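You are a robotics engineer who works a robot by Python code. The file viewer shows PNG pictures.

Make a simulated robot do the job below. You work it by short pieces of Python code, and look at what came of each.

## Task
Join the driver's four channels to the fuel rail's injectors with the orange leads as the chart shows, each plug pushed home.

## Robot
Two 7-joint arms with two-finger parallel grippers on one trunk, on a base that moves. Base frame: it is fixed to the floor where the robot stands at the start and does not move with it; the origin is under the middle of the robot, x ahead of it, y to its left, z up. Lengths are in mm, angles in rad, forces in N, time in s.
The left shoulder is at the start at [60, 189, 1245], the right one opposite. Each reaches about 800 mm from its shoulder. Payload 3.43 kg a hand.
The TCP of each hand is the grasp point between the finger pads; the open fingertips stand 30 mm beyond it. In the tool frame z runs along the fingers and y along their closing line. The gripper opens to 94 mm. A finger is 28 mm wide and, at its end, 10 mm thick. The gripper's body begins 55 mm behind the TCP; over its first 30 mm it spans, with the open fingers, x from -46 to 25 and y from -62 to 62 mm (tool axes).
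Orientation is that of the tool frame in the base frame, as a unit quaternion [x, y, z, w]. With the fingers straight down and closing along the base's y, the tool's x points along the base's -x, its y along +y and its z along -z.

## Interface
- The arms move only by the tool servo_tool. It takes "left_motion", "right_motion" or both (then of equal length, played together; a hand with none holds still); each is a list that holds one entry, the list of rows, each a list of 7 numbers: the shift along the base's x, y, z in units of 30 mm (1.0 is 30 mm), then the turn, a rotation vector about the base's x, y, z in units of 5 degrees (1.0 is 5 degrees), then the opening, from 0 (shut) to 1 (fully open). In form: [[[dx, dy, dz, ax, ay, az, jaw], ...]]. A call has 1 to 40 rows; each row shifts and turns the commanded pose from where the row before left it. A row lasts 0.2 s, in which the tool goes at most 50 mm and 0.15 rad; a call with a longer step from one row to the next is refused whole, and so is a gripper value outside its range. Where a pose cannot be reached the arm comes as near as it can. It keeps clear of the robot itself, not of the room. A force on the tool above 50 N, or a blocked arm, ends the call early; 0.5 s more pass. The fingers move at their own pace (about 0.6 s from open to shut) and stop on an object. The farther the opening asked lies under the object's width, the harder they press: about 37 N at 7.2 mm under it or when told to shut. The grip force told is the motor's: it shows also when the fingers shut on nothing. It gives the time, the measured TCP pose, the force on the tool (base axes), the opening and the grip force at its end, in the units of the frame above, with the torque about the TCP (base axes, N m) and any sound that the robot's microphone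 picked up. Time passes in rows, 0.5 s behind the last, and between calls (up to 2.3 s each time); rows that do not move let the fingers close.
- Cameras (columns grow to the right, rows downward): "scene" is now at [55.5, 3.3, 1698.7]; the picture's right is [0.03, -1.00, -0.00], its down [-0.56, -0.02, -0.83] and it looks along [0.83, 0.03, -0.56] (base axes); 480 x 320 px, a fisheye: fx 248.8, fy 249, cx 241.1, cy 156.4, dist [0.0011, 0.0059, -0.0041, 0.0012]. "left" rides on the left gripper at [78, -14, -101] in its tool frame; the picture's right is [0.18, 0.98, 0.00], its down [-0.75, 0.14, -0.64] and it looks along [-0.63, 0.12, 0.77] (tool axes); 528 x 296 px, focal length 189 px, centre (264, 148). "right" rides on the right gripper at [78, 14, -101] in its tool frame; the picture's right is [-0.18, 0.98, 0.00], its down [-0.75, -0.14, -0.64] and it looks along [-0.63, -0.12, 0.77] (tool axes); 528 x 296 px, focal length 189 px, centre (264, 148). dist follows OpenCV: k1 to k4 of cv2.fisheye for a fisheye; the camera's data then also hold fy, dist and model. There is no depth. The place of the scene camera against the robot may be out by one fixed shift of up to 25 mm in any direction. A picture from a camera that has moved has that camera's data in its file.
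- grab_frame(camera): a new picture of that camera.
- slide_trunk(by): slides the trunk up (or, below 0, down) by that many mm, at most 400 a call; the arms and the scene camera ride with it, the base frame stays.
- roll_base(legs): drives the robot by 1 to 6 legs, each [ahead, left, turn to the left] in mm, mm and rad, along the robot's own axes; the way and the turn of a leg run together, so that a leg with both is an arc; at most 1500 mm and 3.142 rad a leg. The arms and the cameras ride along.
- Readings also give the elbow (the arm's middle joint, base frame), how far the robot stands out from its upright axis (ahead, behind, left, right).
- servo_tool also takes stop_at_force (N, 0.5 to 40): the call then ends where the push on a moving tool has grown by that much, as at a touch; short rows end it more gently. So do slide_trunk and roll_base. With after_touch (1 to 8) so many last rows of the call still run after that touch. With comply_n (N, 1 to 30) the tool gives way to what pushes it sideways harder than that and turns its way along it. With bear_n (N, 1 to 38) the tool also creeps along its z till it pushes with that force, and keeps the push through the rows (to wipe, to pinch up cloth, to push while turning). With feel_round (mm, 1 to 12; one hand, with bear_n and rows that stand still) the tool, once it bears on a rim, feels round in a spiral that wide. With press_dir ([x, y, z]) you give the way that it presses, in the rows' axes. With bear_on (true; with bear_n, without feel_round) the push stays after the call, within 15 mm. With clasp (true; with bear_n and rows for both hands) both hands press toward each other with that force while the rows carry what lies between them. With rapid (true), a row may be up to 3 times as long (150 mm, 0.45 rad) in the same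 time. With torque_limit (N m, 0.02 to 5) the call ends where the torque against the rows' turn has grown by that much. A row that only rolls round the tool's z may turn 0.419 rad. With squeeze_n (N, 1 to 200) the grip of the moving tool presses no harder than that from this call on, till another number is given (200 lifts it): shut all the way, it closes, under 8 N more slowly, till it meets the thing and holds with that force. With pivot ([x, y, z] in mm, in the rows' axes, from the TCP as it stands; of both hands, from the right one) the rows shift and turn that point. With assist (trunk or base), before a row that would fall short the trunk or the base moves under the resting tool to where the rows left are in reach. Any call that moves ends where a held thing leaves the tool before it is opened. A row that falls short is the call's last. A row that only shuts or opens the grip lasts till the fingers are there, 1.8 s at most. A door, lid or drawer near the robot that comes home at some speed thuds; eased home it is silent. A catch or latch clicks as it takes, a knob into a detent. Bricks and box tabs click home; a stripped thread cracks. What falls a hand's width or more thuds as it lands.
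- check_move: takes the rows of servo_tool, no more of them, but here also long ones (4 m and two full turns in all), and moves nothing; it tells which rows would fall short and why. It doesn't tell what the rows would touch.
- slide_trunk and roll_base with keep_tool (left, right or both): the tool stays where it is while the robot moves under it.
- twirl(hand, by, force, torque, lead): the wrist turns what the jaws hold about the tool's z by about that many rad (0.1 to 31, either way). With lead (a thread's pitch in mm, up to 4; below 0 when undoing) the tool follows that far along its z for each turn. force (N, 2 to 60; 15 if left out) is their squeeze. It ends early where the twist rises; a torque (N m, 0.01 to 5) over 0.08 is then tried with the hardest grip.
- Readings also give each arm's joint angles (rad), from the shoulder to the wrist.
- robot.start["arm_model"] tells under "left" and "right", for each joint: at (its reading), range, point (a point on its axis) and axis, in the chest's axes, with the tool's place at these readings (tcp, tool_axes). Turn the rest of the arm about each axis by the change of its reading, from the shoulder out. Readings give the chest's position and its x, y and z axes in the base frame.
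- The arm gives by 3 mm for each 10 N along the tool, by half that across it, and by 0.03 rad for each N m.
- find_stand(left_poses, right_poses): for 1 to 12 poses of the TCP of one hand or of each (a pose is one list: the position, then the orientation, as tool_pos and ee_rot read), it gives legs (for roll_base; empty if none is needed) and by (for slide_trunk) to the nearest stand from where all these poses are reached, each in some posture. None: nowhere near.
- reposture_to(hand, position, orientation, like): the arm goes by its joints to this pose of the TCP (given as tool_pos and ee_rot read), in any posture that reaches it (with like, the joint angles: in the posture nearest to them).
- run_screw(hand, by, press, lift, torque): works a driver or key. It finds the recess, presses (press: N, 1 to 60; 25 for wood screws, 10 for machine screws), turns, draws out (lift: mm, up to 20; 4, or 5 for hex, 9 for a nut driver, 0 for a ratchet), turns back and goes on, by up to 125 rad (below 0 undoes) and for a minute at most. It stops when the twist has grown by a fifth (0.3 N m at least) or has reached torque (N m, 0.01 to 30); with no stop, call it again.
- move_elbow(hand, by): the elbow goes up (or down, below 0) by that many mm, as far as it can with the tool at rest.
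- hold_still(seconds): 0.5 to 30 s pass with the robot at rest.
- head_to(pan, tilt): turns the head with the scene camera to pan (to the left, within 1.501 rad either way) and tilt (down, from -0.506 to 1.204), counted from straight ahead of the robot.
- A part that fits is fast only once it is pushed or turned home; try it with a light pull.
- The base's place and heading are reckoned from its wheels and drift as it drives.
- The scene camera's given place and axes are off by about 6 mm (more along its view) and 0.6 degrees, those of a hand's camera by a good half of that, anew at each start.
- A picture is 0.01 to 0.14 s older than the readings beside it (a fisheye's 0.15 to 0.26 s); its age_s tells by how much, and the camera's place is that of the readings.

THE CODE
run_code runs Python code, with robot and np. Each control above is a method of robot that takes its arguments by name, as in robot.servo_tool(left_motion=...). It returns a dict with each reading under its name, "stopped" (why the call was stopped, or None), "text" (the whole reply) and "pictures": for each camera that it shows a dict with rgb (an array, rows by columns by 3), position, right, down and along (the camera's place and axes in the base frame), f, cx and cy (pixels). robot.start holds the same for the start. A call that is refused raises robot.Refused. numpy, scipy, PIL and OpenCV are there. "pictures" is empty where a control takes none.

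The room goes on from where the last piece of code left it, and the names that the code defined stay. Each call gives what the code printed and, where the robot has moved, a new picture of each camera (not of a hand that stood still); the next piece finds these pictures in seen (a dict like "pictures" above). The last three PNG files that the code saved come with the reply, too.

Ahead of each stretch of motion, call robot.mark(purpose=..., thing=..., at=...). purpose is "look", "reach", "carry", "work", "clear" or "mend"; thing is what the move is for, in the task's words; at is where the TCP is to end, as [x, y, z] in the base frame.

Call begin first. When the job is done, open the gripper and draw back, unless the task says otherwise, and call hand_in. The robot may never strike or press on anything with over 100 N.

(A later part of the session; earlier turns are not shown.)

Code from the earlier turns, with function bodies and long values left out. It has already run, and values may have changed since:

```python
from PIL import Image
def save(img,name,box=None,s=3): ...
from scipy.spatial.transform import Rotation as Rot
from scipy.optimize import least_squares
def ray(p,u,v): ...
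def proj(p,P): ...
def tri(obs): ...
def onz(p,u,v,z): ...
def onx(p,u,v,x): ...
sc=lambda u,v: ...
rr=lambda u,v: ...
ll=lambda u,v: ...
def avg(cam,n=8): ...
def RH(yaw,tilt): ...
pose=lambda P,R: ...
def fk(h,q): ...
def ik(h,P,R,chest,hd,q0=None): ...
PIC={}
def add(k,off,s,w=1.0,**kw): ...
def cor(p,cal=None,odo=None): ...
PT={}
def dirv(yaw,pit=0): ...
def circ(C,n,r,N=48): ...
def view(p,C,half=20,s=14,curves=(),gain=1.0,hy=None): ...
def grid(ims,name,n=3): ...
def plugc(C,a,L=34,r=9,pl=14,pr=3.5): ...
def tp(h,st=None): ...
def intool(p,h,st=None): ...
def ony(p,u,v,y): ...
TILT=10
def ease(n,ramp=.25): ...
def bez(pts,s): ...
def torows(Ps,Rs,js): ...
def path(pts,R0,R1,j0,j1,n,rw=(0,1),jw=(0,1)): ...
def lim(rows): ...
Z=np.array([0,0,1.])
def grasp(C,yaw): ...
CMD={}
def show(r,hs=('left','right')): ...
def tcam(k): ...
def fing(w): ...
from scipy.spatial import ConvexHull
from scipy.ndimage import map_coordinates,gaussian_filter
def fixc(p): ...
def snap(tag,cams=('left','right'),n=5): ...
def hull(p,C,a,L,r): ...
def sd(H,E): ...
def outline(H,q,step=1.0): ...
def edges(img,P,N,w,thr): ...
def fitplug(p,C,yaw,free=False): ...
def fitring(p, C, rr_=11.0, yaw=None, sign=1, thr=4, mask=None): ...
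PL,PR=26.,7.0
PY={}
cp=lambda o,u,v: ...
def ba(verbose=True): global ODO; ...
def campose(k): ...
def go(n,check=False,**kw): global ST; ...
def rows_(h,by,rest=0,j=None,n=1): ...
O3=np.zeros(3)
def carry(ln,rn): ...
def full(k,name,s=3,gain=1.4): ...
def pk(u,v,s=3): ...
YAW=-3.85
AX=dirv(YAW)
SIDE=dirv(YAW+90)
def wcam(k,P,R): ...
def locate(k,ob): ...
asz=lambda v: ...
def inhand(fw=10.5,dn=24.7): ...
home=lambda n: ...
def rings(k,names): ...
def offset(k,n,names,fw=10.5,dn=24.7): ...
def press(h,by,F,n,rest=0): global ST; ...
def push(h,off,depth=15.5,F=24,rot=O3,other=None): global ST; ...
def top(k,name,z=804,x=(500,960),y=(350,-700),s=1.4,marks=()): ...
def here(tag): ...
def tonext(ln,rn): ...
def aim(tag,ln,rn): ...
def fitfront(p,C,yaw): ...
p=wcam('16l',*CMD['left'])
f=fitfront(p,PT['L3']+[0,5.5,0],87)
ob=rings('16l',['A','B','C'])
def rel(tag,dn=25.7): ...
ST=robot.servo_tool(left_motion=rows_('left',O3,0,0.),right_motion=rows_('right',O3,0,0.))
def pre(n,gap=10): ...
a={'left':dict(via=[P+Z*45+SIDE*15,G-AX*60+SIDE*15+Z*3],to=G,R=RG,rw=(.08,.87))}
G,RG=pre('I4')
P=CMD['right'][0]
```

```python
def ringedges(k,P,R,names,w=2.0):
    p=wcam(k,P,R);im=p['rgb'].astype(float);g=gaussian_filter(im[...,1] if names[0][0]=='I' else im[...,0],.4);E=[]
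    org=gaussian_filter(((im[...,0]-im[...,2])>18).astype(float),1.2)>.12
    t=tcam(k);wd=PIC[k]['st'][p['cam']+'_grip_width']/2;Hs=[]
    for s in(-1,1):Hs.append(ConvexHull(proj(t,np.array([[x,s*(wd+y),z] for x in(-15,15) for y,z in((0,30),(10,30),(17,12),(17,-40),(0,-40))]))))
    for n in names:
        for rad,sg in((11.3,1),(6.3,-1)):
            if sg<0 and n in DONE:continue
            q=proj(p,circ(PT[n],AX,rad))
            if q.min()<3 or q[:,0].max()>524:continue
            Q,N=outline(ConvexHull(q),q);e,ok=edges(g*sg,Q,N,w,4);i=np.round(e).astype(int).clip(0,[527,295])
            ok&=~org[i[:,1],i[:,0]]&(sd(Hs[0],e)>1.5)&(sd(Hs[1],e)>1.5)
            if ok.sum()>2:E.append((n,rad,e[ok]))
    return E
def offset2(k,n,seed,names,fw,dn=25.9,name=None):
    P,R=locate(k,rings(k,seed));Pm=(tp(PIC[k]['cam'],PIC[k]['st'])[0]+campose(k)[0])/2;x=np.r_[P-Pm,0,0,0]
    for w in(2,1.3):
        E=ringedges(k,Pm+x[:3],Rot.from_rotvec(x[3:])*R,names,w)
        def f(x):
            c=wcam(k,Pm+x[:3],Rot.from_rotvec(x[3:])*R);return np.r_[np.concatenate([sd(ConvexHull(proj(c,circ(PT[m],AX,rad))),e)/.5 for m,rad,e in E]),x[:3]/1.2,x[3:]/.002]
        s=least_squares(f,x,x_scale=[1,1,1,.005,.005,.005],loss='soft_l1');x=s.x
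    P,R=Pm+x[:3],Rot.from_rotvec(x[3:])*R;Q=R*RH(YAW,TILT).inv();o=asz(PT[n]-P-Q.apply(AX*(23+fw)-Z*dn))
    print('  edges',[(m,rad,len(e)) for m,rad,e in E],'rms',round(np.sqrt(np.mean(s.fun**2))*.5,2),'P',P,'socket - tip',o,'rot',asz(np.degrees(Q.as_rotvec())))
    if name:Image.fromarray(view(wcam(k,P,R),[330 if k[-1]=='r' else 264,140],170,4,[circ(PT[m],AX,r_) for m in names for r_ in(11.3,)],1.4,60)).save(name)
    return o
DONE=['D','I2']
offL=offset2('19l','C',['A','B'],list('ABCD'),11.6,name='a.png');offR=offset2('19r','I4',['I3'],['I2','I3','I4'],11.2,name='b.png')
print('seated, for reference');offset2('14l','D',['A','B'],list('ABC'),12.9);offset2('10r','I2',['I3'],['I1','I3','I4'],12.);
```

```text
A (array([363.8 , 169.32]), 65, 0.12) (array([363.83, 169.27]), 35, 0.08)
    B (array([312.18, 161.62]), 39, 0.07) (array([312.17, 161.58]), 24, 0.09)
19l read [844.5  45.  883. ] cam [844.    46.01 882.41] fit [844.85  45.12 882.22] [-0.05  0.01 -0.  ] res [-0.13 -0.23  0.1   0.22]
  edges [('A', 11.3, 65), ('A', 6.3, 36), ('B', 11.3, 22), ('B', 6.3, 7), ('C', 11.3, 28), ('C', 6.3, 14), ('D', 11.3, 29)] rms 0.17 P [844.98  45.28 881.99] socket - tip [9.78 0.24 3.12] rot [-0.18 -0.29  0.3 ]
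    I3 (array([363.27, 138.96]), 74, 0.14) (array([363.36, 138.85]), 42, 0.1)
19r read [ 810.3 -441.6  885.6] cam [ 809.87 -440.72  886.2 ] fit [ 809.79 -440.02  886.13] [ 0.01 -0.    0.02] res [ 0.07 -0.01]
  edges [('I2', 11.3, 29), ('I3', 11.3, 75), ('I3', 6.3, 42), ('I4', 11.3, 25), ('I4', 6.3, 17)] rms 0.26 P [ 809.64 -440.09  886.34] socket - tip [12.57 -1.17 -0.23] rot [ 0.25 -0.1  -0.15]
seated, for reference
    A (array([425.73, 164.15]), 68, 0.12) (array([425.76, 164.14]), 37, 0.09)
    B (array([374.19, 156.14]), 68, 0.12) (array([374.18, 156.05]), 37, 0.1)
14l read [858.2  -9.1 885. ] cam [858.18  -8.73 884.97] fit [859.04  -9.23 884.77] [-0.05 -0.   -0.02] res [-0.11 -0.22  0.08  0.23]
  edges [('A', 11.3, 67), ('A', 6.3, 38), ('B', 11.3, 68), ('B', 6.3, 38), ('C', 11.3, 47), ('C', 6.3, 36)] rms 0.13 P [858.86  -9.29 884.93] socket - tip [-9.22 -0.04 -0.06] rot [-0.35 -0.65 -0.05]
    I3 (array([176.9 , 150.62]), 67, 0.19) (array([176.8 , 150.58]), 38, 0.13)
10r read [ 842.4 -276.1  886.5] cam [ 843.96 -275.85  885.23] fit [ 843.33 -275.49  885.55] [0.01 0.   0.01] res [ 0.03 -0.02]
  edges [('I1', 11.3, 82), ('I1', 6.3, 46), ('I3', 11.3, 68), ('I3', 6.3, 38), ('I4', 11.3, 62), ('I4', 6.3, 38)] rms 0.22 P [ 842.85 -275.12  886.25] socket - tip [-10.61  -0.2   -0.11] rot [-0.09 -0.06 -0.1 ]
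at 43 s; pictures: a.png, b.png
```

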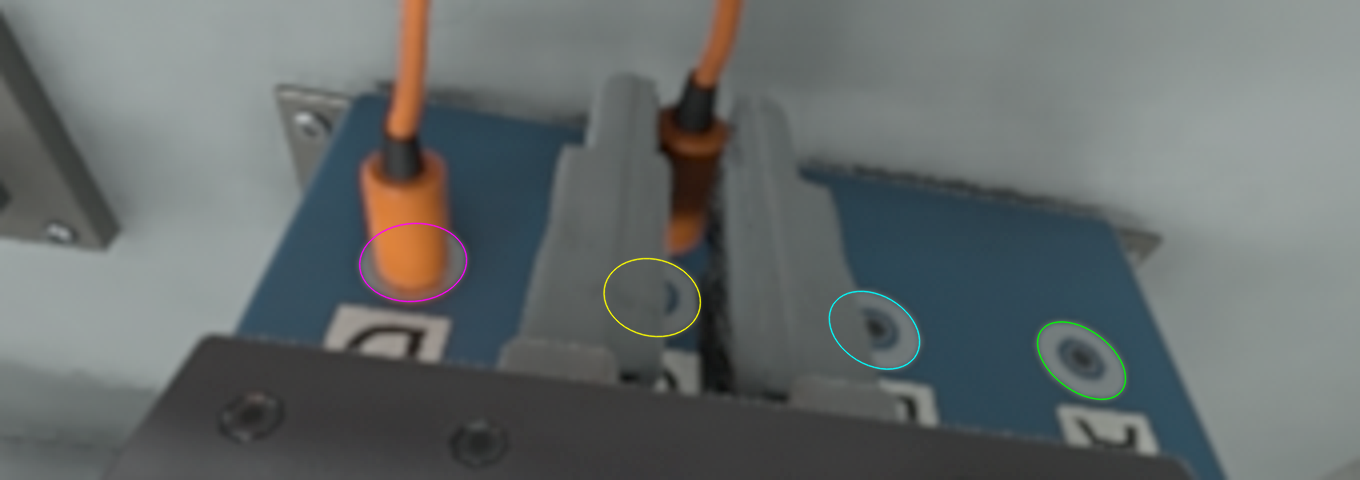

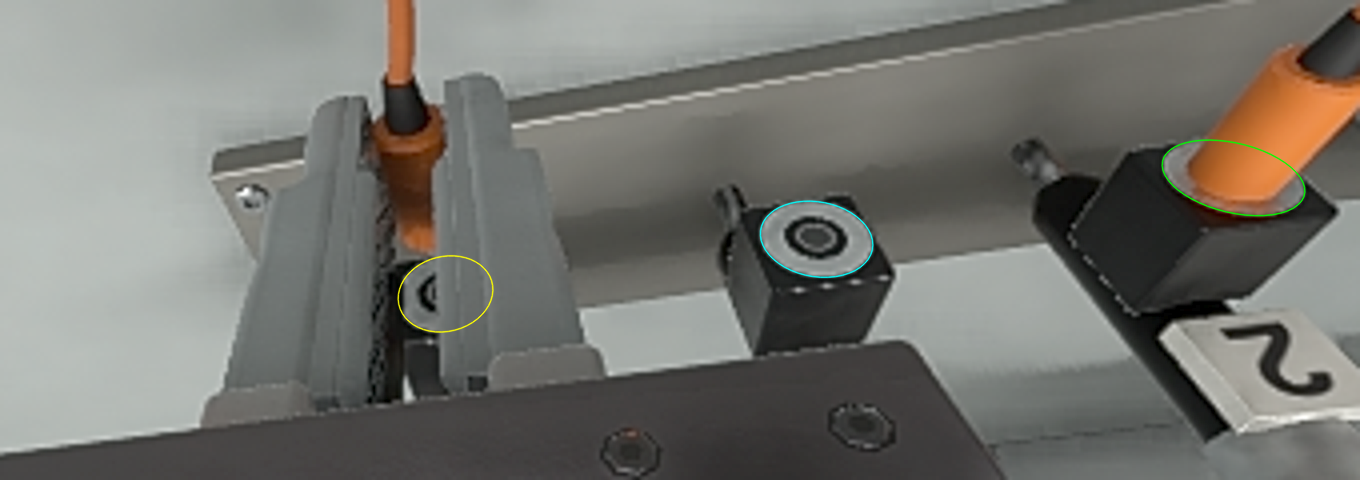

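```python
def seat(h,n,off,other=None,rot=O3):
    robot.mark(purpose="work",thing="plug into "+("injector "+n[1] if n[0]=='I' else "channel "+n),at=home(n))
    push(h,off,depth=16.8 if h=='right' else 16.2,other=other,rot=rot)
    F=-np.array(ST[h+'_contact_force'])@AX
    if 'snap' in ST['text'] and not ST['stopped']:
        press(h,-AX*(F+3.5)/(2.3 if h=='right' else 2.0)+Z*.5,0,2,3);print('pull',asz(np.array(ST[h+'_mean force'])))
seat('right','I4',offR+[0,.2,0])
snap('20');offset2('20r','I4',['I3'],['I2','I3'],11.2,name='a.png');offL=offset2('20l','C',['A','B'],list('ABCD'),11.6)
```

```text
t 45.8 stopped None chest [302.1, -135.8, 1258.1]
  left [843.4  44.4 882.7] err [-2.13 -1.38 -2.58] [-0.16 -0.45  0.27] F [0.0, -0.1, -0.9] T [0.0, 0.0, 0.03] w 13.1 37.1
  right [ 831.7 -444.5  887.2] err [0. 0. 0.] [ 0.14  0.7  -0.17] F [-19.9, -2.9, 6.6] T [-0.07, 0.17, -0.03] w 13.4 37.2
  >> right joints allow a turn about the tool's z of: [3.316, -2.618]
  >> heard: snap
moved [21.55 -1.46  1.6 ] F [-19.66  -4.23   6.6 ]
t 46.9 stopped None chest [306.3, -136.2, 1258.5]
  right [ 831.3 -444.5  886.8] err [ 9.65 -0.68 -0.9 ] [ 0.23 -0.23 -0.16] F [1.8, -1.9, 0.8] T [-0.07, -0.02, -0.03] w 13.4 37.0
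  >> right joints allow a turn about the tool's z of: [3.316, -2.618]
moved [-0.4  -0.03 -0.4 ] F [ 1.92 -1.77  0.8 ]
pull [ 0.57 -2.13  0.33]
    I3 (array([370.82, 119.25]), 81, 0.19) (array([370.87, 119.08]), 46, 0.09)
20r read [ 831.3 -444.5  886.8] cam [ 832.04 -443.69  887.17] fit [ 831.72 -443.16  887.56] [ 0.02 -0.    0.01] res [0.05 0.02]
  edges [('I2', 11.3, 33), ('I3', 11.3, 82), ('I3', 6.3, 46)] rms 0.25 P [ 832.09 -442.85  887.44] socket - tip [-10.04   0.24  -1.36] rot [ 0.04 -0.14 -0.27]
    A (array([363.92, 169.14]), 65, 0.1) (array([364.  , 169.06]), 35, 0.09)
    B (array([312.33, 161.44]), 40, 0.16) (array([312.33, 161.39]), 25, 0.08)
20l read [846.8  45.8 882.9] cam [844.29  45.96 882.49] fit [845.16  45.11 882.2 ] [-0.04  0.01  0.03] res [ 0.1  -0.24 -0.15  0.18]
  edges [('A', 11.3, 65), ('A', 6.3, 36), ('B', 11.3, 22), ('B', 6.3, 7), ('C', 11.3, 26), ('C', 6.3, 15), ('D', 11.3, 27)] rms 0.17 P [845.26  45.25 882.08] socket - tip [9.5  0.24 3.03] rot [-0.18 -0.27  0.31]
at 47 s; pictures: scene, right, a.png
```

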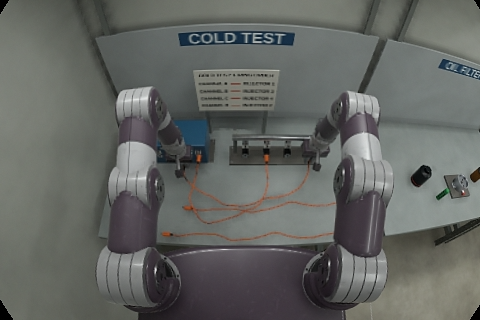

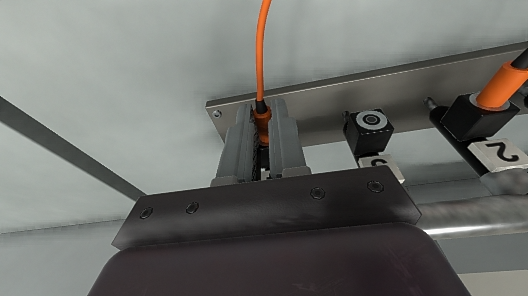

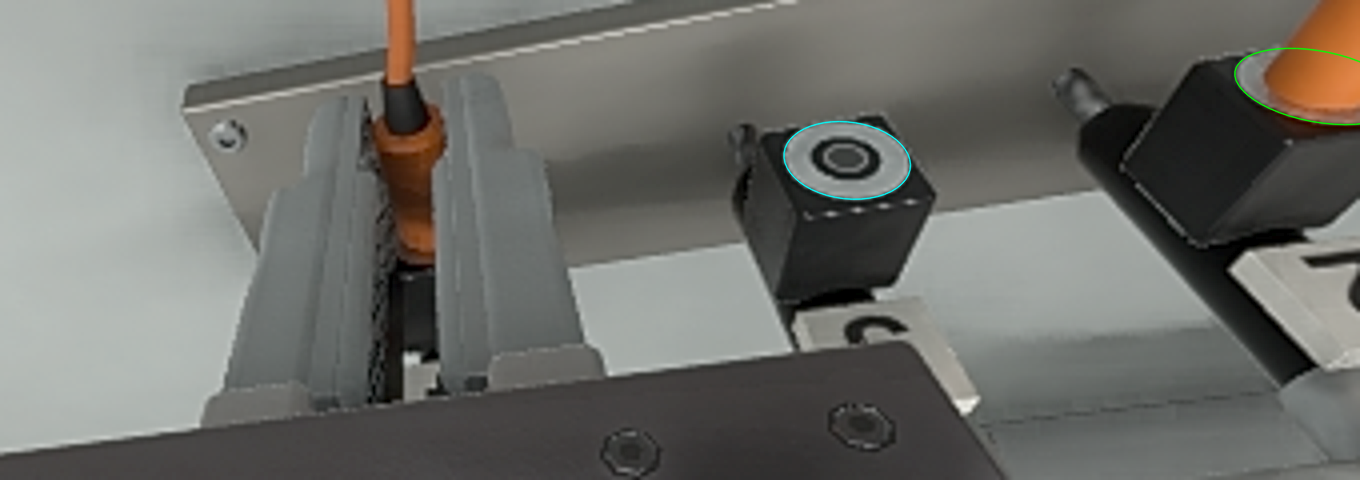

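```python
press('right',-AX*1.3,0,1,2);pl=asz(np.array(ST['right_mean force']));print('pull',pl)
assert pl[0]>1.8
DONE.append('I4')
def seat(h,n,off,other=None,rot=O3):
    robot.mark(purpose="work",thing="plug into "+("injector "+n[1] if n[0]=='I' else "channel "+n),at=home(n))
    push(h,off,depth=16.6 if h=='right' else 16.2,other=other,rot=rot)
    F=-np.array(ST[h+'_contact_force'])@AX
    if 'snap' in ST['text'] and not ST['stopped']:
        press(h,-AX*(F+3.5)/(2.08 if h=='right' else 1.95)+Z*.5,0,2,3);print('pull',asz(np.array(ST[h+'_mean force'])))
seat('left','C',offL+[0,0,.4],other=.3)
snap('21',('left','right','scene'));offset2('21l','C',['A','B'],list('ABD'),11.6,name='a.png')
grid([view(tcam(k),[0,0,25],36,10,gain=1.5) for k in('21l','21r')],'b.png',2)
_=top('21s','c.png')
```

```text
t 47.6 stopped None chest [306.5, -136.1, 1258.6]
  right [ 832.3 -443.7  886.5] err [11.94  0.04 -1.2 ] [ 0.2  -0.69 -0.04] F [4.9, -0.7, 1.4] T [-0.03, -0.13, -0.02] w 13.4 36.4
  >> right joints allow a turn about the tool's z of: [3.316, -2.618]
moved [ 0.94  0.87 -0.3 ] F [ 4.94 -0.37  1.4 ]
pull [ 4.35 -1.3   1.02]
t 51.7 stopped None chest [303.2, -134.8, 1257.7]
  left [866.5  43.7 887.4] err [0. 0. 0.] [-0.13  0.48  0.27] F [-10.2, 0.4, 2.7] T [0.04, 0.21, -0.02] w 13.1 36.4
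  right [ 832.3 -443.5  886.5] err [11.94  0.24 -1.2 ] [ 0.01  0.02 -0.17] F [1.1, -0.8, -0.2] T [0.01, 0.04, 0.01] w 28.5 0.1
  >> left joints allow a turn about the tool's z of: [2.793, -3.142]
  >> right joints allow a turn about the tool's z of: [3.316, -2.618]
  >> heard: snap
moved [19.8  -0.77  4.6 ] F [-10.2   -0.29   2.7 ]
t 52.8 stopped None chest [307.2, -135.4, 1257.9]
  left [866.1  43.7 887.1] err [ 6.61 -0.47 -0.8 ] [-0.03 -0.1   0.17] F [4.5, -0.2, -3.7] T [-0.01, 0.04, 0.02] w 13.1 37.6
  >> left joints allow a turn about the tool's z of: [2.793, -3.142]
moved [-0.4  -0.03 -0.3 ] F [ 4.5  0.1 -3.7]
pull [ 3.07  0.23 -3.05]
    A (array([375.56, 153.86]), 68, 0.15) (array([375.61, 153.81]), 38, 0.08)
    B (array([320.12, 145.1 ]), 70, 0.13) (array([320.14, 145.03]), 38, 0.11)
21l read [866.1  43.7 887.1] cam [864.7   44.97 887.17] fit [865.66  44.18 885.71] [-0.06  0.01 -0.01] res [-0.21 -0.19  0.2   0.12]
  edges [('A', 11.3, 68), ('A', 6.3, 38), ('B', 11.3, 52), ('B', 6.3, 39), ('D', 11.3, 29)] rms 0.14 P [865.7   44.28 885.66] socket - tip [-10.9   -0.1   -0.47] rot [-0.2  -0.15  0.21]
at 53 s; pictures: scene, right, left, a.png, b.png, c.png
```

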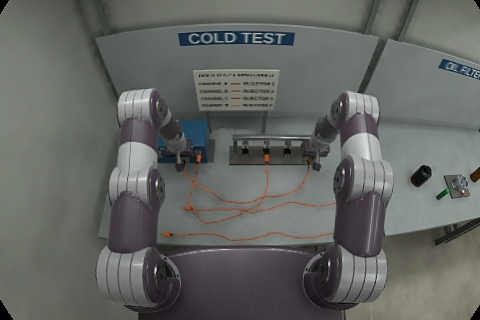

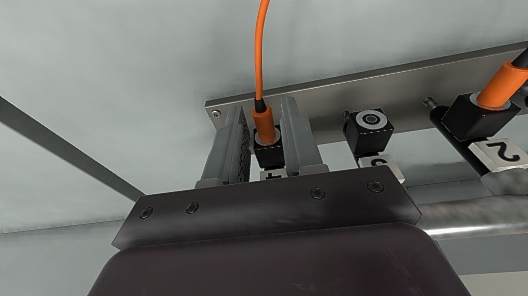

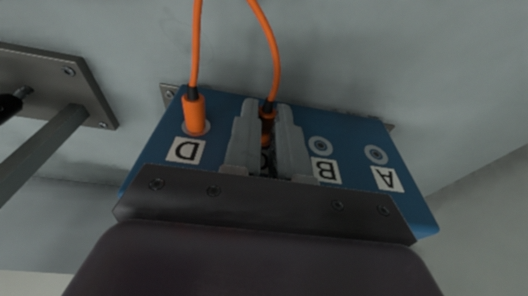

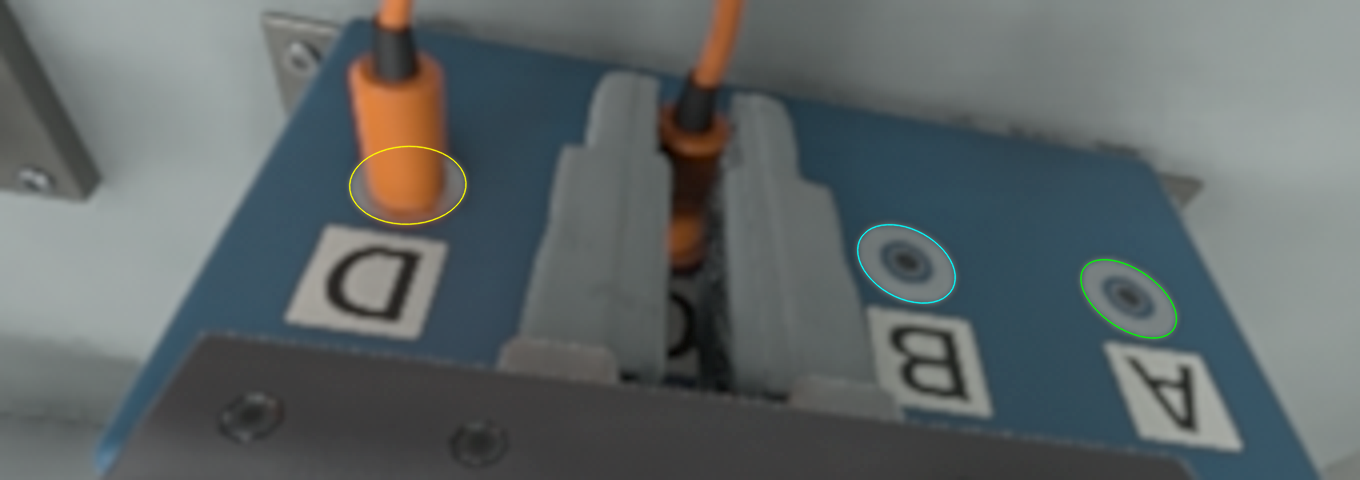

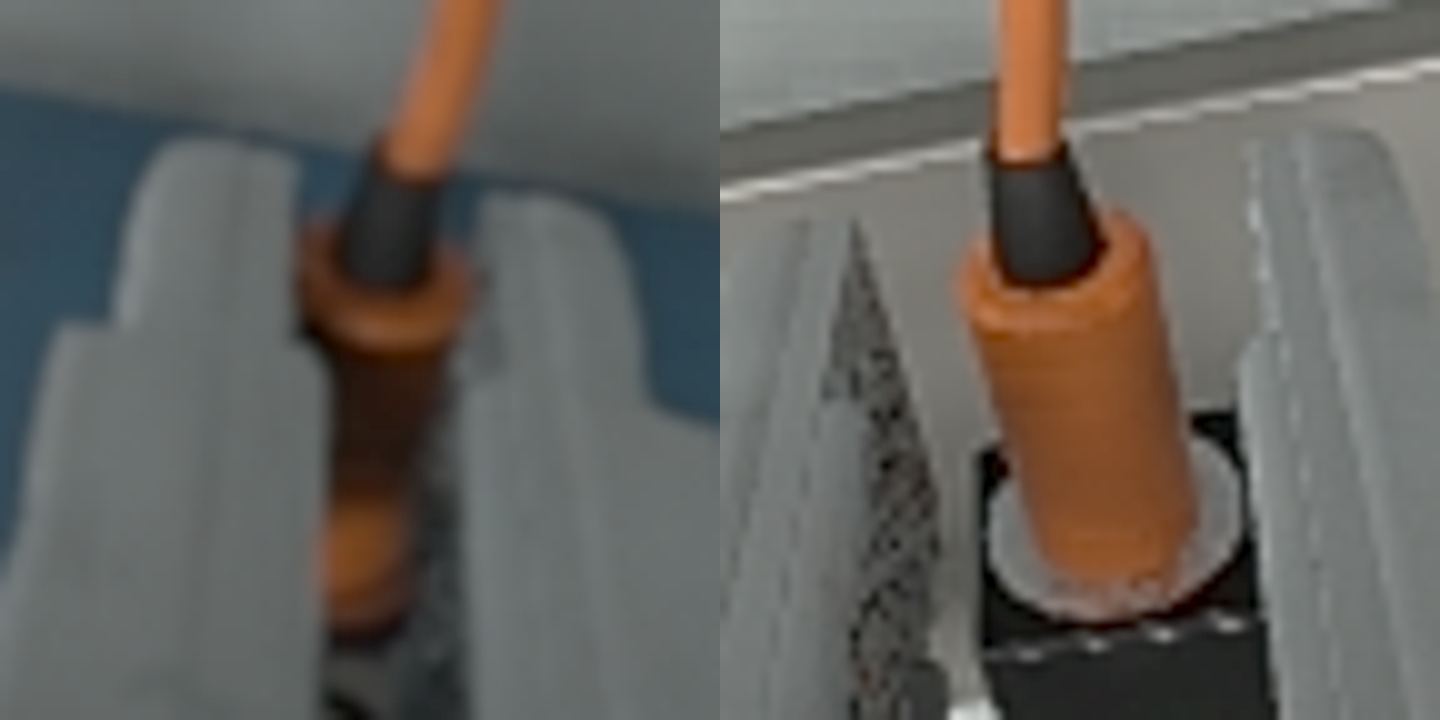

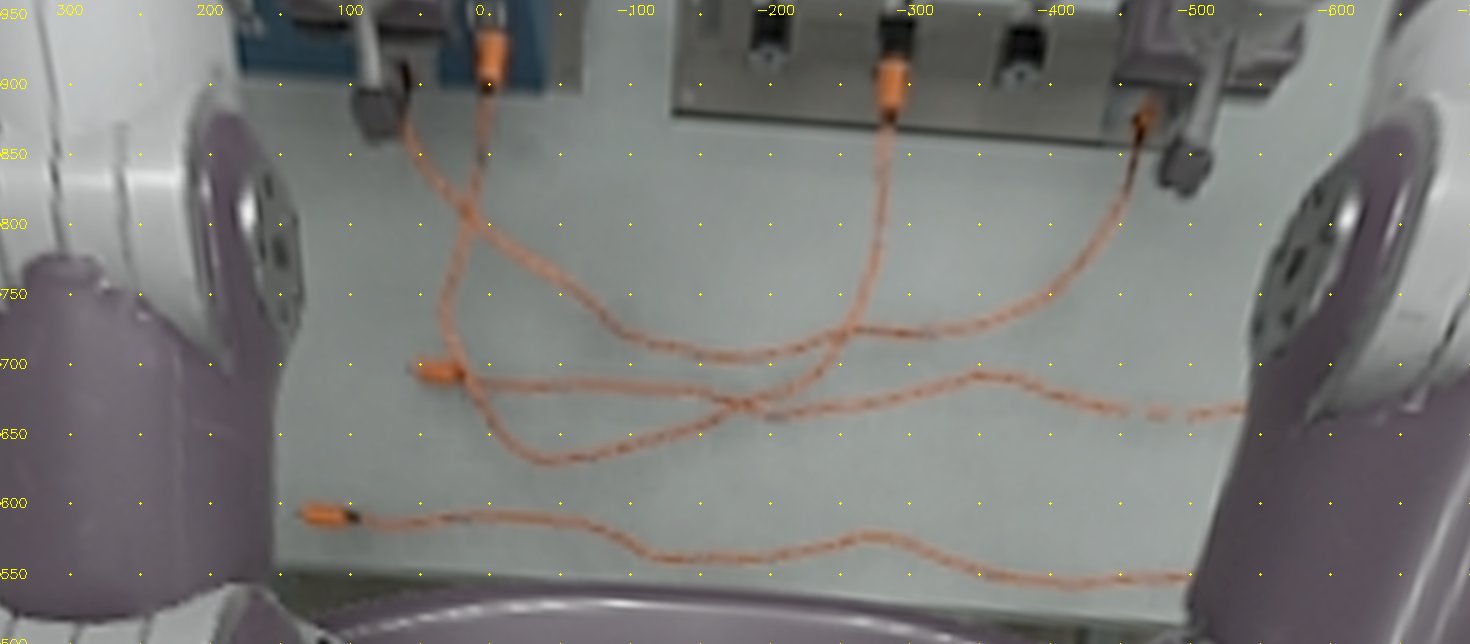

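```python
DONE.append('C')
robot.mark(purpose="clear",thing="plug in channel C",at=list(map(float,tp('left')[0])))
ST=robot.servo_tool(left_motion=rows_('left',O3,0,.3));show(ST)
snap('22');here('22');PY.update(L2=87,R2=-92.7)
grid([view(tcam(k),[0,0,25],36,10,gain=1.5) for k in('22l','22r')],'b.png',2)
a=tonext('L2','R2');a['left']['to']=a['left']['to']+SIDE*32;a['left']['via'][-1]=a['left']['via'][-1]+SIDE*32
robot.mark(purpose="reach",thing="plugs of the third orange lead",at=list(map(float,a['left']['to'])))
go(18,**a)
FWD=11.5
a=aim('23','L2','R2')
```

```text
t 54.2 stopped None chest [305.4, -135.4, 1257.8]
  left [866.2  43.4 887.1] err [ 6.71 -0.77 -0.8 ] [-0.14 -0.09  0.16] F [0.2, 0.2, 0.5] T [-0.01, 0.02, -0.02] w 28.4 0.1
  right [ 832.6 -443.4  886.8] err [12.24  0.34 -0.9 ] [ 0.01  0.02 -0.17] F [-0.1, 0.2, -0.4] T [-0.01, 0.04, 0.02] w 28.5 0.1
  >> left joints allow a turn about the tool's z of: [2.793, -3.142]
t 59.0 stopped None chest [304.0, -135.9, 1198.4]
  left [689.7  55.2 884.4] err [0.   0.55 0.75] [ 0.07  0.43 -0.13] F [0.7, -0.1, -0.7] T [-0.01, -0.01, -0.01] w 40.0 0.0
  right [ 660.5 -616.1  885.4] err [-3.1   0.02  1.76] [-0.15 -0.29  0.28] F [-0.5, 0.6, 0.2] T [-0.01, -0.01, 0.0] w 40.6 0.0
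  >> left joints allow a turn about the tool's z of: [6.283, -0.873]
  >> right joints allow a turn about the tool's z of: [1.745, -4.887]
L2 (array([687.97,  37.12, 807.2 ]), np.float64(81.25574932125622), array([26.,  7.]), 0.25) d [-0.15  3.41 -1.25]
R2 (array([ 662.62, -628.44,  807.2 ]), np.float64(-92.28097769666384), array([26.  ,  7.01]), 0.18) d [-0.47 -1.33 -1.24]
at 59 s; pictures: scene, right, left, b.png, a.png
```

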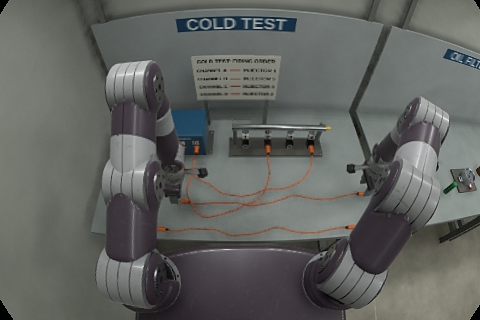

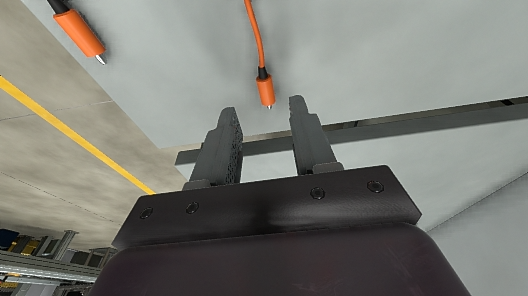

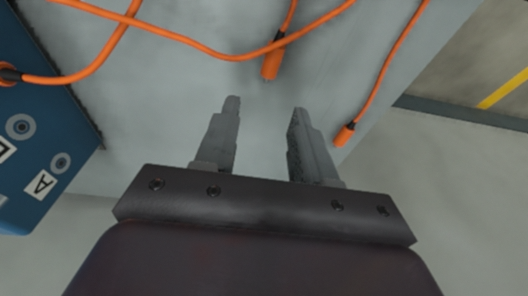

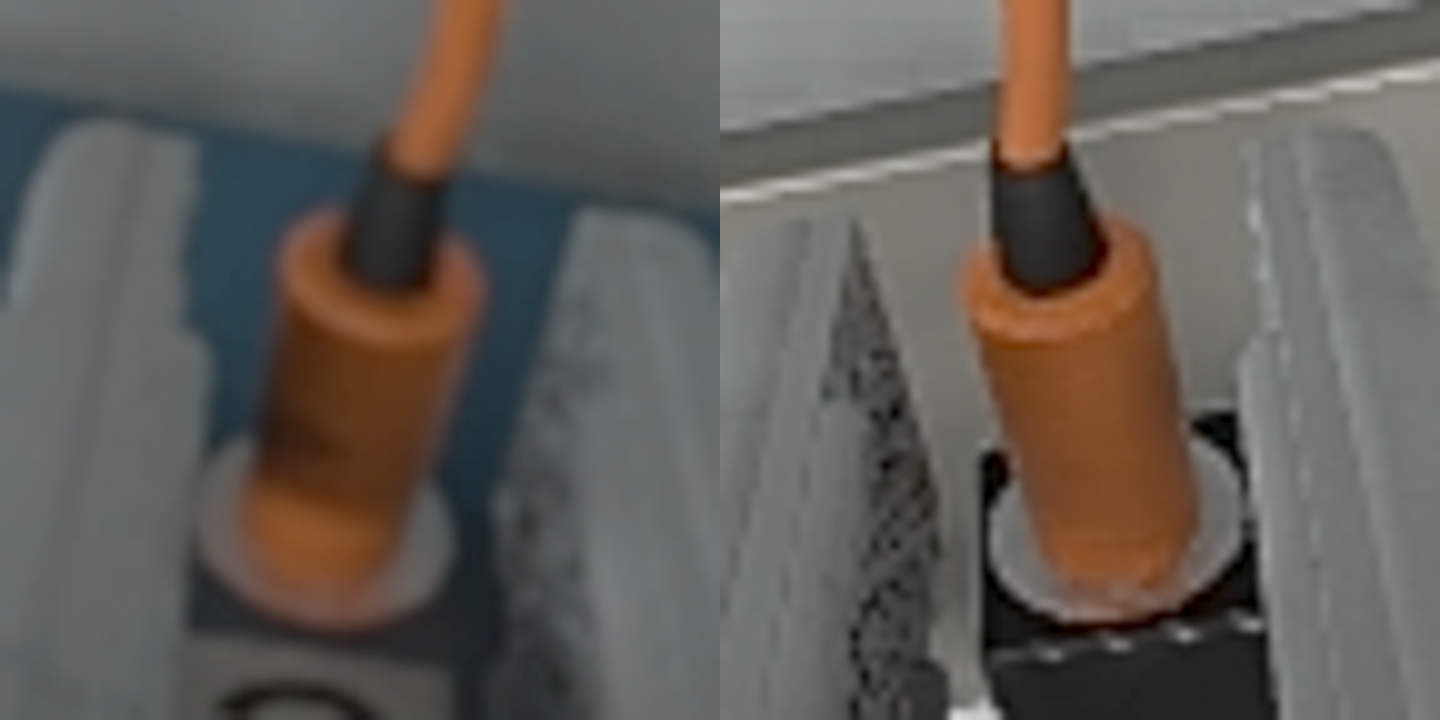

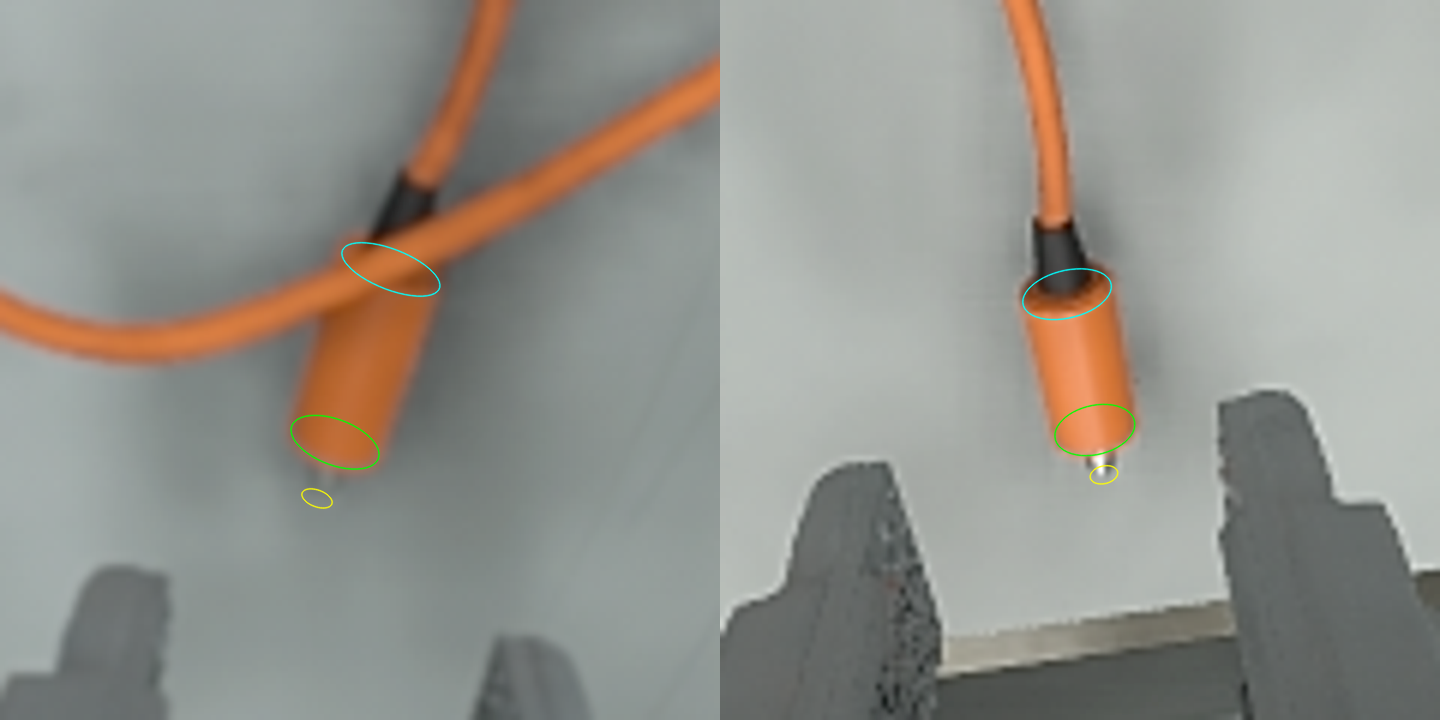

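```python
p=wcam('23l',*CMD['left']);f=fitfront(p,PT['L2']-Z*.5,PY['L2']);print(f);PT['L2'],PY['L2']=f[:2]
G,RG=grasp(*f[:2]);d=dirv(f[1]);a['left']=dict(via=[G+d*32+Z*12,G+d*27+Z*1],to=G,R=RG,rw=(0,.6))
f=fitfront(wcam('23r',*CMD['right']),PT['R2']-Z*1.,PY['R2']);print(f);G2,RG2=grasp(*f[:2]);a['right']=dict(via=[G2+Z*32],to=G2,R=RG2)
robot.mark(purpose="reach",thing="plugs of the third orange lead",at=list(map(float,G)))
go(9,**a,stop_at_force=4)
IH=rel('24')
```

```text
(array([687.86,  37.45, 806.7 ]), np.float64(80.39101743264828), 62, np.float64(0.1422313899282394))
(array([ 662.52, -629.31,  806.2 ]), np.float64(-92.25648471923552), 52, np.float64(0.1939933697956694))
t 59.6 stopped None chest [304.1, -136.1, 1198.4]
  left [692.   54.1 884.2] err [ 6.06 27.99 52.3 ] [0.1  0.43 6.48] F [0.4, 0.9, -0.3] T [0.01, 0.01, 0.0] w 40.0 0.0
  right [ 661.  -617.3  882.5] err [-1.97  0.52 51.1 ] [-0.15 -0.29 -0.16] F [0.1, 0.0, 0.3] T [0.0, 0.01, 0.03] w 40.6 0.1
  >> left hand out of reach, approached as far as the arm can: row 1 (row 1: joint 3, 7 at its end (1 is at the shoulder); short by 7.0 mm and 0.017 rad)
  >> left joints allow a turn about the tool's z of: [6.109, 0.0]
  >> right joints allow a turn about the tool's z of: [1.745, -4.538]
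numpy/_core/fromnumeric.py:3860: RuntimeWarning: Mean of empty slice.
  return _methods._mean(a, axis=axis, dtype=dtype,
numpy/_core/_methods.py:144: RuntimeWarning: invalid value encountered in scalar divide
  ret = ret.dtype.type(ret / rcount)
left [690.29  55.07 885.01] plug from TCP [ 11.5   0.  -25.7] (np.float64(0.5), 0, np.float64(nan))
right [ 661.11 -616.97  881.89] plug from TCP [ 11.5   0.  -25.7] (np.float64(0.5), 0, np.float64(nan))
at 60 s; pictures: scene, a.png
```

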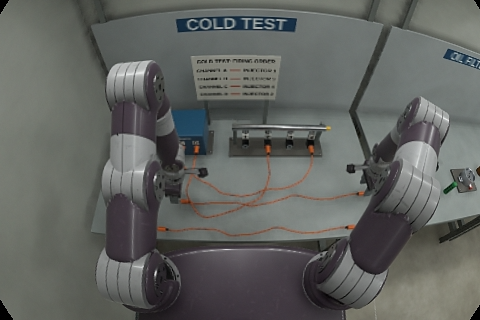

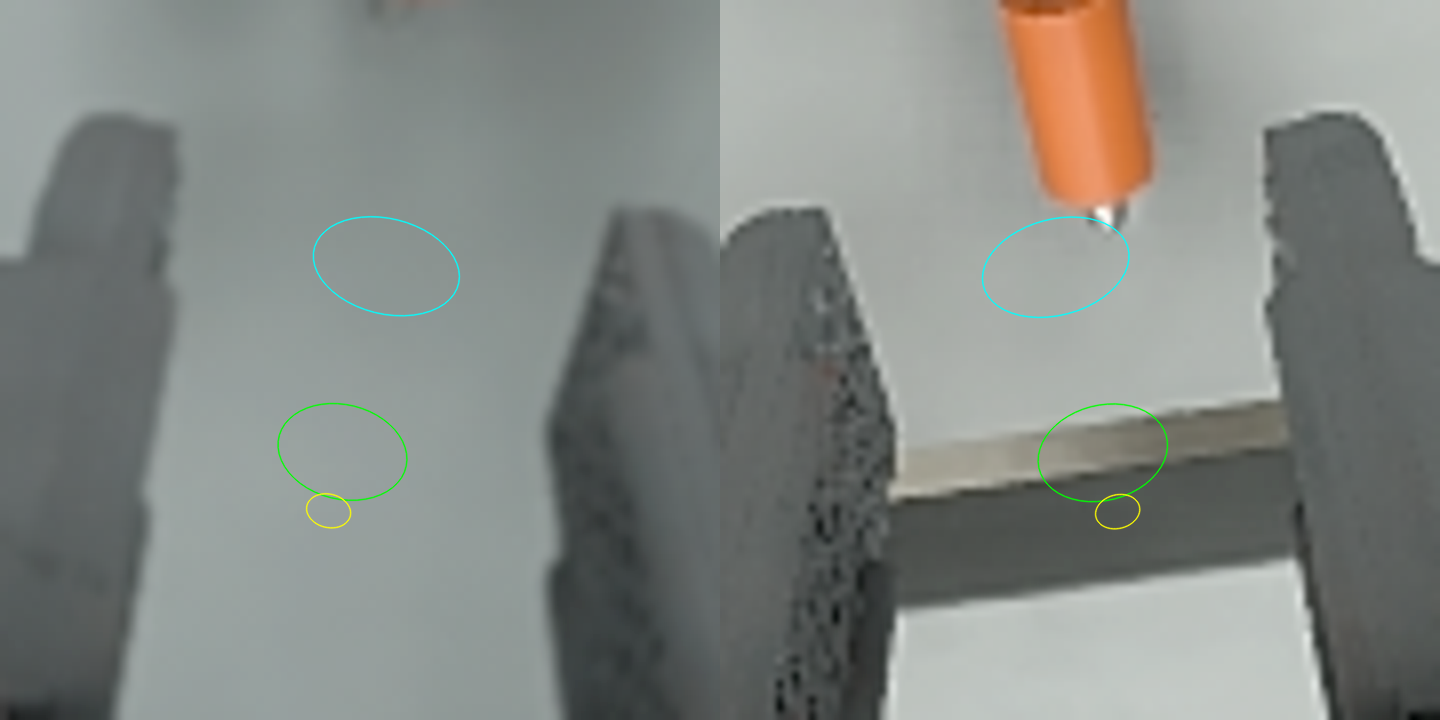

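```python
print(ST['text'])
for k in('3l','4l','7l','15l','16l','17l','19l','22l','23l'):print(k,PIC[k]['st']['left_joint angles'],PIC[k]['st']['right_joint angles'],PIC[k]['st']['chest position'][2])
go(9,check=True,**a)
```

```text
t: 59.6
left_tool_pos: [692.0, 54.1, 884.2]
left_ee_rot: [-0.685, 0.724, 0.063, 0.061]
left_contact_force: [0.4, 0.9, -0.3]
left_wrist_torque: [0.01, 0.01, 0.0]
left_grip_width: 40.0
left_finger_force: 0.0
left_joint angles: [-0.038, 1.175, -0.463, 2.41, -1.388, 0.18, 3.0]
left_elbow: [651.4, 23.4, 1358.8]
left hand out of reach, approached as far as the arm can: row 1 (row 1: joint 3, 7 at its end (1 is at the shoulder); short by 7.0 mm and 0.017 rad)
right_tool_pos: [661.0, -617.3, 882.5]
right_ee_rot: [0.719, 0.689, -0.062, 0.063]
right_contact_force: [0.1, 0.0, 0.3]
right_wrist_torque: [0.0, 0.01, 0.03]
right_grip_width: 40.6
right_finger_force: 0.1
right_joint angles: [0.623, 0.798, 0.442, 1.56, -0.546, 0.267, 1.452]
right_elbow: [565.1, -504.2, 1325.8]
left joints allow a turn about the tool's z of: [6.109, 0.0]
right joints allow a turn about the tool's z of: [1.745, -4.538]
trunk travel left (down, up): [-771.0, 219.0]
robot x, y, heading: [303.5, -134.3, -0.053]
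stands out: [435.0, 255.0, 256.0, 493.0]
chest position: [304.1, -136.1, 1198.4]
chest axes: [[0.9981, -0.0609, -0.0019], [0.0609, 0.9981, 0.0009], [0.0019, -0.0011, 1.0]]
head pan, tilt: [0.002, 0.979]
3l [0.473, 1.178, 0.269, 1.061, -0.29, 0.564, 1.33] [-0.073, 0.951, 0.476, 1.272, -0.382, 0.483, 1.991] 1244.2
4l [0.461, 1.365, 0.239, 0.913, -0.293, 0.559, 1.347] [-0.07, 1.155, 0.454, 1.107, -0.394, 0.468, 2.004] 1244.3
7l [-0.063, 1.094, 0.178, 1.508, -0.009, 0.178, 0.059] [-0.185, 1.121, 0.154, 1.494, -0.182, 0.204, 0.367] 1244.6
15l [-0.063, 1.138, 0.154, 1.431, -0.019, 0.234, 0.073] [-0.183, 1.171, 0.117, 1.4, -0.134, 0.279, 0.318] 1244.2
16l [-0.07, 0.733, 0.744, 1.419, -0.599, 0.311, 2.206] [0.522, 1.033, 0.342, 1.351, -0.433, 0.356, 1.447] 1243.5
17l [-0.065, 0.899, 0.778, 1.25, -0.637, 0.283, 2.281] [0.52, 1.197, 0.344, 1.206, -0.476, 0.337, 1.475] 1243.6
19l [0.058, 1.477, -0.48, 1.81, 0.084, 0.152, -0.14] [0.199, 1.176, 0.103, 1.508, 0.209, 0.182, -0.393] 1257.5
22l [0.056, 1.496, -0.473, 1.702, 0.052, 0.239, -0.106] [0.188, 1.234, 0.063, 1.407, 0.129, 0.267, -0.302] 1257.8
23l [-0.035, 1.185, -0.483, 2.424, -1.424, 0.178, 3.035] [0.623, 0.791, 0.442, 1.567, -0.545, 0.267, 1.452] 1198.4
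[(np.float64(12.3), np.float64(0.026)), (np.float64(7.8), np.float64(0.001))] left hand would fall short: row 2, 4, 7 (row 2: joint 3, 7 at its end (1 is at the shoulder); short by 11.0 mm and 0.017 rad; another posture of the arm reaches the last pose; with assist the robot looks for a place from which the rows are in reach)
at 60 s; pictures: scene
```

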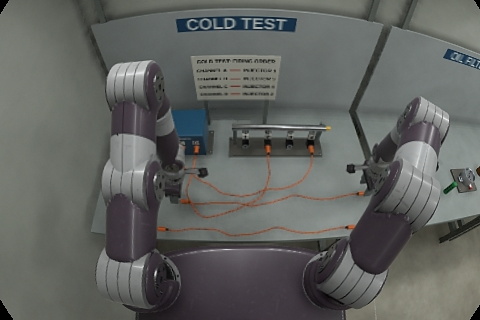

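```python
def ik3(h,P,R,chest,j3,q0):
    C=Rot.from_rotvec([0,0,-.061]);Pc=C.inv().apply(np.array(P)-chest);Rc=C.inv()*R
    def f(q):
        p,r,_=fk(h,q);return np.r_[p-Pc,300*(Rot.from_matrix(r)*Rc.inv()).as_rotvec(),300*(q[2]-j3)]
    s=least_squares(f,q0);return s.x,C.apply(fk(h,s.x)[2][3])+chest
chest=np.array(ST['chest position'])
for nm,(P,R) in(('now',tp('left')),('L2',(G,RG)),('L1 hover',grasp(PT['L1']+Z*50,86)),('L1',grasp(PT['L1'],86))):
  for dz in(0,-60):
    q=np.array(ST['left_joint angles']);print(nm,dz)
    for j3 in(-.45,0,.4,.8,1.2):
        q,e=ik3('left',P,R,chest+Z*dz,j3,q);print('  ',q,e)
```

```text
now 0
   [-0.04  1.18 -0.45  2.39 -1.36  0.18  2.97] [ 650.85   22.3  1355.67]
   [-0.04  0.95  0.    2.17 -1.36  0.18  2.97] [ 651.23   22.27 1355.72]
   [-0.04  0.73  0.4   1.94 -1.11  0.2   2.71] [ 637.46   23.61 1353.28]
   [-0.04  0.5   0.8   1.67 -0.76  0.25  2.36] [ 611.86   26.1  1346.73]
   [-0.04  0.27  1.2   1.36 -0.51  0.37  2.09] [ 577.14   29.46 1333.33]
now -60
   [-0.04  0.98 -0.45  2.45 -0.79  0.25  2.39] [ 614.5    25.85 1347.53]
   [-0.04  0.75  0.    2.23 -0.8   0.25  2.39] [ 614.88   25.81 1347.64]
   [-0.04  0.53  0.4   2.   -0.67  0.29  2.26] [ 601.24   27.13 1343.21]
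   [-0.04  0.29  0.8   1.74 -0.5   0.37  2.09] [ 576.25   29.55 1332.92]
   [-0.04  0.05  1.2   1.44 -0.38  0.5   1.95] [ 543.19   32.75 1314.4 ]
L2 0
   [-0.13  1.35 -0.45  2.33 -2.02  0.19  3.61] [ 669.44   -7.   1306.28]
   [-0.13  1.12 -0.    2.11 -2.02  0.19  3.62] [ 669.81   -7.07 1306.3 ]
   [-0.13  0.9   0.4   1.88 -1.77  0.18  3.36] [ 656.31   -4.49 1305.42]
   [-0.13  0.68  0.8   1.6  -1.24  0.18  2.83] [ 630.91    0.37 1301.87]
   [-0.13  0.46  1.2   1.29 -0.74  0.26  2.31] [ 595.77    7.05 1292.67]
L2 -60
   [-0.13  1.15 -0.45  2.43 -1.48  0.18  3.07] [ 642.58   -1.86 1303.82]
   [-0.13  0.92  0.    2.21 -1.49  0.18  3.08] [ 642.97   -1.94 1303.87]
   [-0.13  0.7   0.4   1.98 -1.21  0.19  2.79] [ 629.14    0.7  1301.53]
   [-0.13  0.47  0.8   1.71 -0.82  0.24  2.39] [ 603.46    5.59 1295.13]
   [-0.13  0.23  1.2   1.41 -0.53  0.35  2.1 ] [ 568.72   12.19 1281.86]
L1 hover 0
   [ 0.15  1.2  -0.45  2.79 -2.74  0.46  4.19] [ 655.05   73.7  1348.38]
   [ 0.15  0.98  0.    2.57 -2.74  0.46  4.19] [ 655.53   73.75 1348.25]
   [ 0.15  0.73  0.4   2.34 -2.68  0.4   4.13] [ 638.13   72.23 1352.5 ]
   [ 0.15  0.46  0.8   2.1  -2.51  0.29  3.94] [ 605.19   69.35 1357.31]
   [ 0.15  0.15  1.2   1.84 -1.95  0.19  3.37] [ 559.38   65.37 1357.25]
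L1 hover -60
   [ 0.15  0.94 -0.45  2.87 -2.51  0.3   3.94] [ 605.97   69.42 1357.24]
   [ 0.15  0.71 -0.    2.65 -2.51  0.3   3.95] [ 606.51   69.47 1357.2 ]
   [ 0.15  0.46  0.4   2.42 -2.35  0.24  3.77] [ 587.08   67.78 1358.21]
   [ 0.15  0.17  0.8   2.18 -1.79  0.18  3.2 ] [ 551.08   64.66 1356.41]
   [ 0.15 -0.16  1.2   1.93 -0.88  0.22  2.28] [ 502.69   60.44 1346.2 ]
L1 0
   [ 0.15  1.4  -0.45  2.68 -2.8   0.54  4.26] [ 678.7    75.77 1290.63]
   [ 0.15  1.17  0.    2.46 -2.8   0.54  4.26] [ 679.12   75.81 1290.47]
   [ 0.15  0.94  0.4   2.24 -2.77  0.49  4.22] [ 663.62   74.46 1295.85]
   [ 0.15  0.68  0.8   1.98 -2.67  0.38  4.11] [ 633.91   71.86 1303.35]
   [ 0.15  0.39  1.2   1.71 -2.39  0.26  3.82] [ 591.83   68.19 1308.09]
L1 -60
   [ 0.15  1.16 -0.45  2.8  -2.72  0.43  4.17] [ 648.54   73.13 1300.1 ]
   [ 0.15  0.93 -0.    2.58 -2.72  0.44  4.17] [ 649.03   73.18 1299.98]
   [ 0.15  0.69  0.4   2.36 -2.65  0.38  4.09] [ 631.24   71.62 1303.85]
   [ 0.15  0.41  0.8   2.11 -2.45  0.27  3.88] [ 597.66   68.7  1307.83]
   [ 0.15  0.1   1.2   1.86 -1.79  0.18  3.21] [ 551.18   64.66 1306.42]
at 60 s; pictures: none, as the robot has not moved
```

```python
robot.mark(purpose="reach",thing="plugs of the third orange lead",at=list(map(float,G)))
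ST=robot.move_elbow(hand='left',by=-22);show(ST);print(ST['left_joint angles'],ST['left_elbow'])
snap('25');here('25')
p=wcam('25l',*CMD['left']);f=fitplug(p,PT['L2'],PY['L2']);f=fitfront(p,f[0],f[1]);print(f);PT['L2'],PY['L2']=f[:2]
G,RG=grasp(*f[:2]);d=dirv(f[1]);a['left']=dict(via=[G+d*32+Z*12,G+d*27+Z*1],to=G,R=RG,rw=(0,.6))
f2=fitfront(wcam('25r',*CMD['right']),PT['R2']-Z*1.,PY['R2']);print(f2);G2,RG2=grasp(*f2[:2]);a['right']=dict(via=[G2+Z*32],to=G2,R=RG2)
go(9,check=True,**a)
grid([view(wcam('25'+h[0],*CMD[h]),g[0],60,6,plugc(g[0],dirv(g[1]),26,7,10,2.5),1.3) for h,g in(('left',f),('right',f2))],'a.png',2)
```

```text
t 60.0 stopped None chest [304.0, -135.9, 1198.4]
  left [692.   54.3 884.2] err [ 1.71 -0.77 -0.81] [-0.08 -0.01 -0.06] F [0.9, -0.7, -0.2] T [-0.03, -0.04, -0.03] w 40.0 0.0
  right [ 661.  -617.1  882.6] err [-0.11 -0.13  0.71] [-0.06 -0.03  0.02] F [0.9, -0.2, -0.4] T [0.0, 0.02, 0.01] w 40.6 0.2
  >> left hand out of reach, approached as far as the arm can: row 1
[-0.037, 1.175, -0.463, 2.41, -1.389, 0.18, 3.002] [651.4, 23.4, 1358.8]
(array([686.97,  38.56, 806.7 ]), np.float64(80.9403998213838), 60, np.float64(0.16369179298068215))
(array([ 662.82, -629.81,  806.2 ]), np.float64(-92.15276459156689), 52, np.float64(0.14158492041210555))
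[(np.float64(12.3), np.float64(0.024)), (np.float64(7.8), np.float64(0.001))] left hand would fall short: row 2, 3, 5 (row 2: joint 3, 7 at its end (1 is at the shoulder); short by 11.0 mm and 0.017 rad; another posture of the arm reaches the last pose; with assist the robot looks for a place from which the rows are in reach)
at 60 s; pictures: scene, a.png
```

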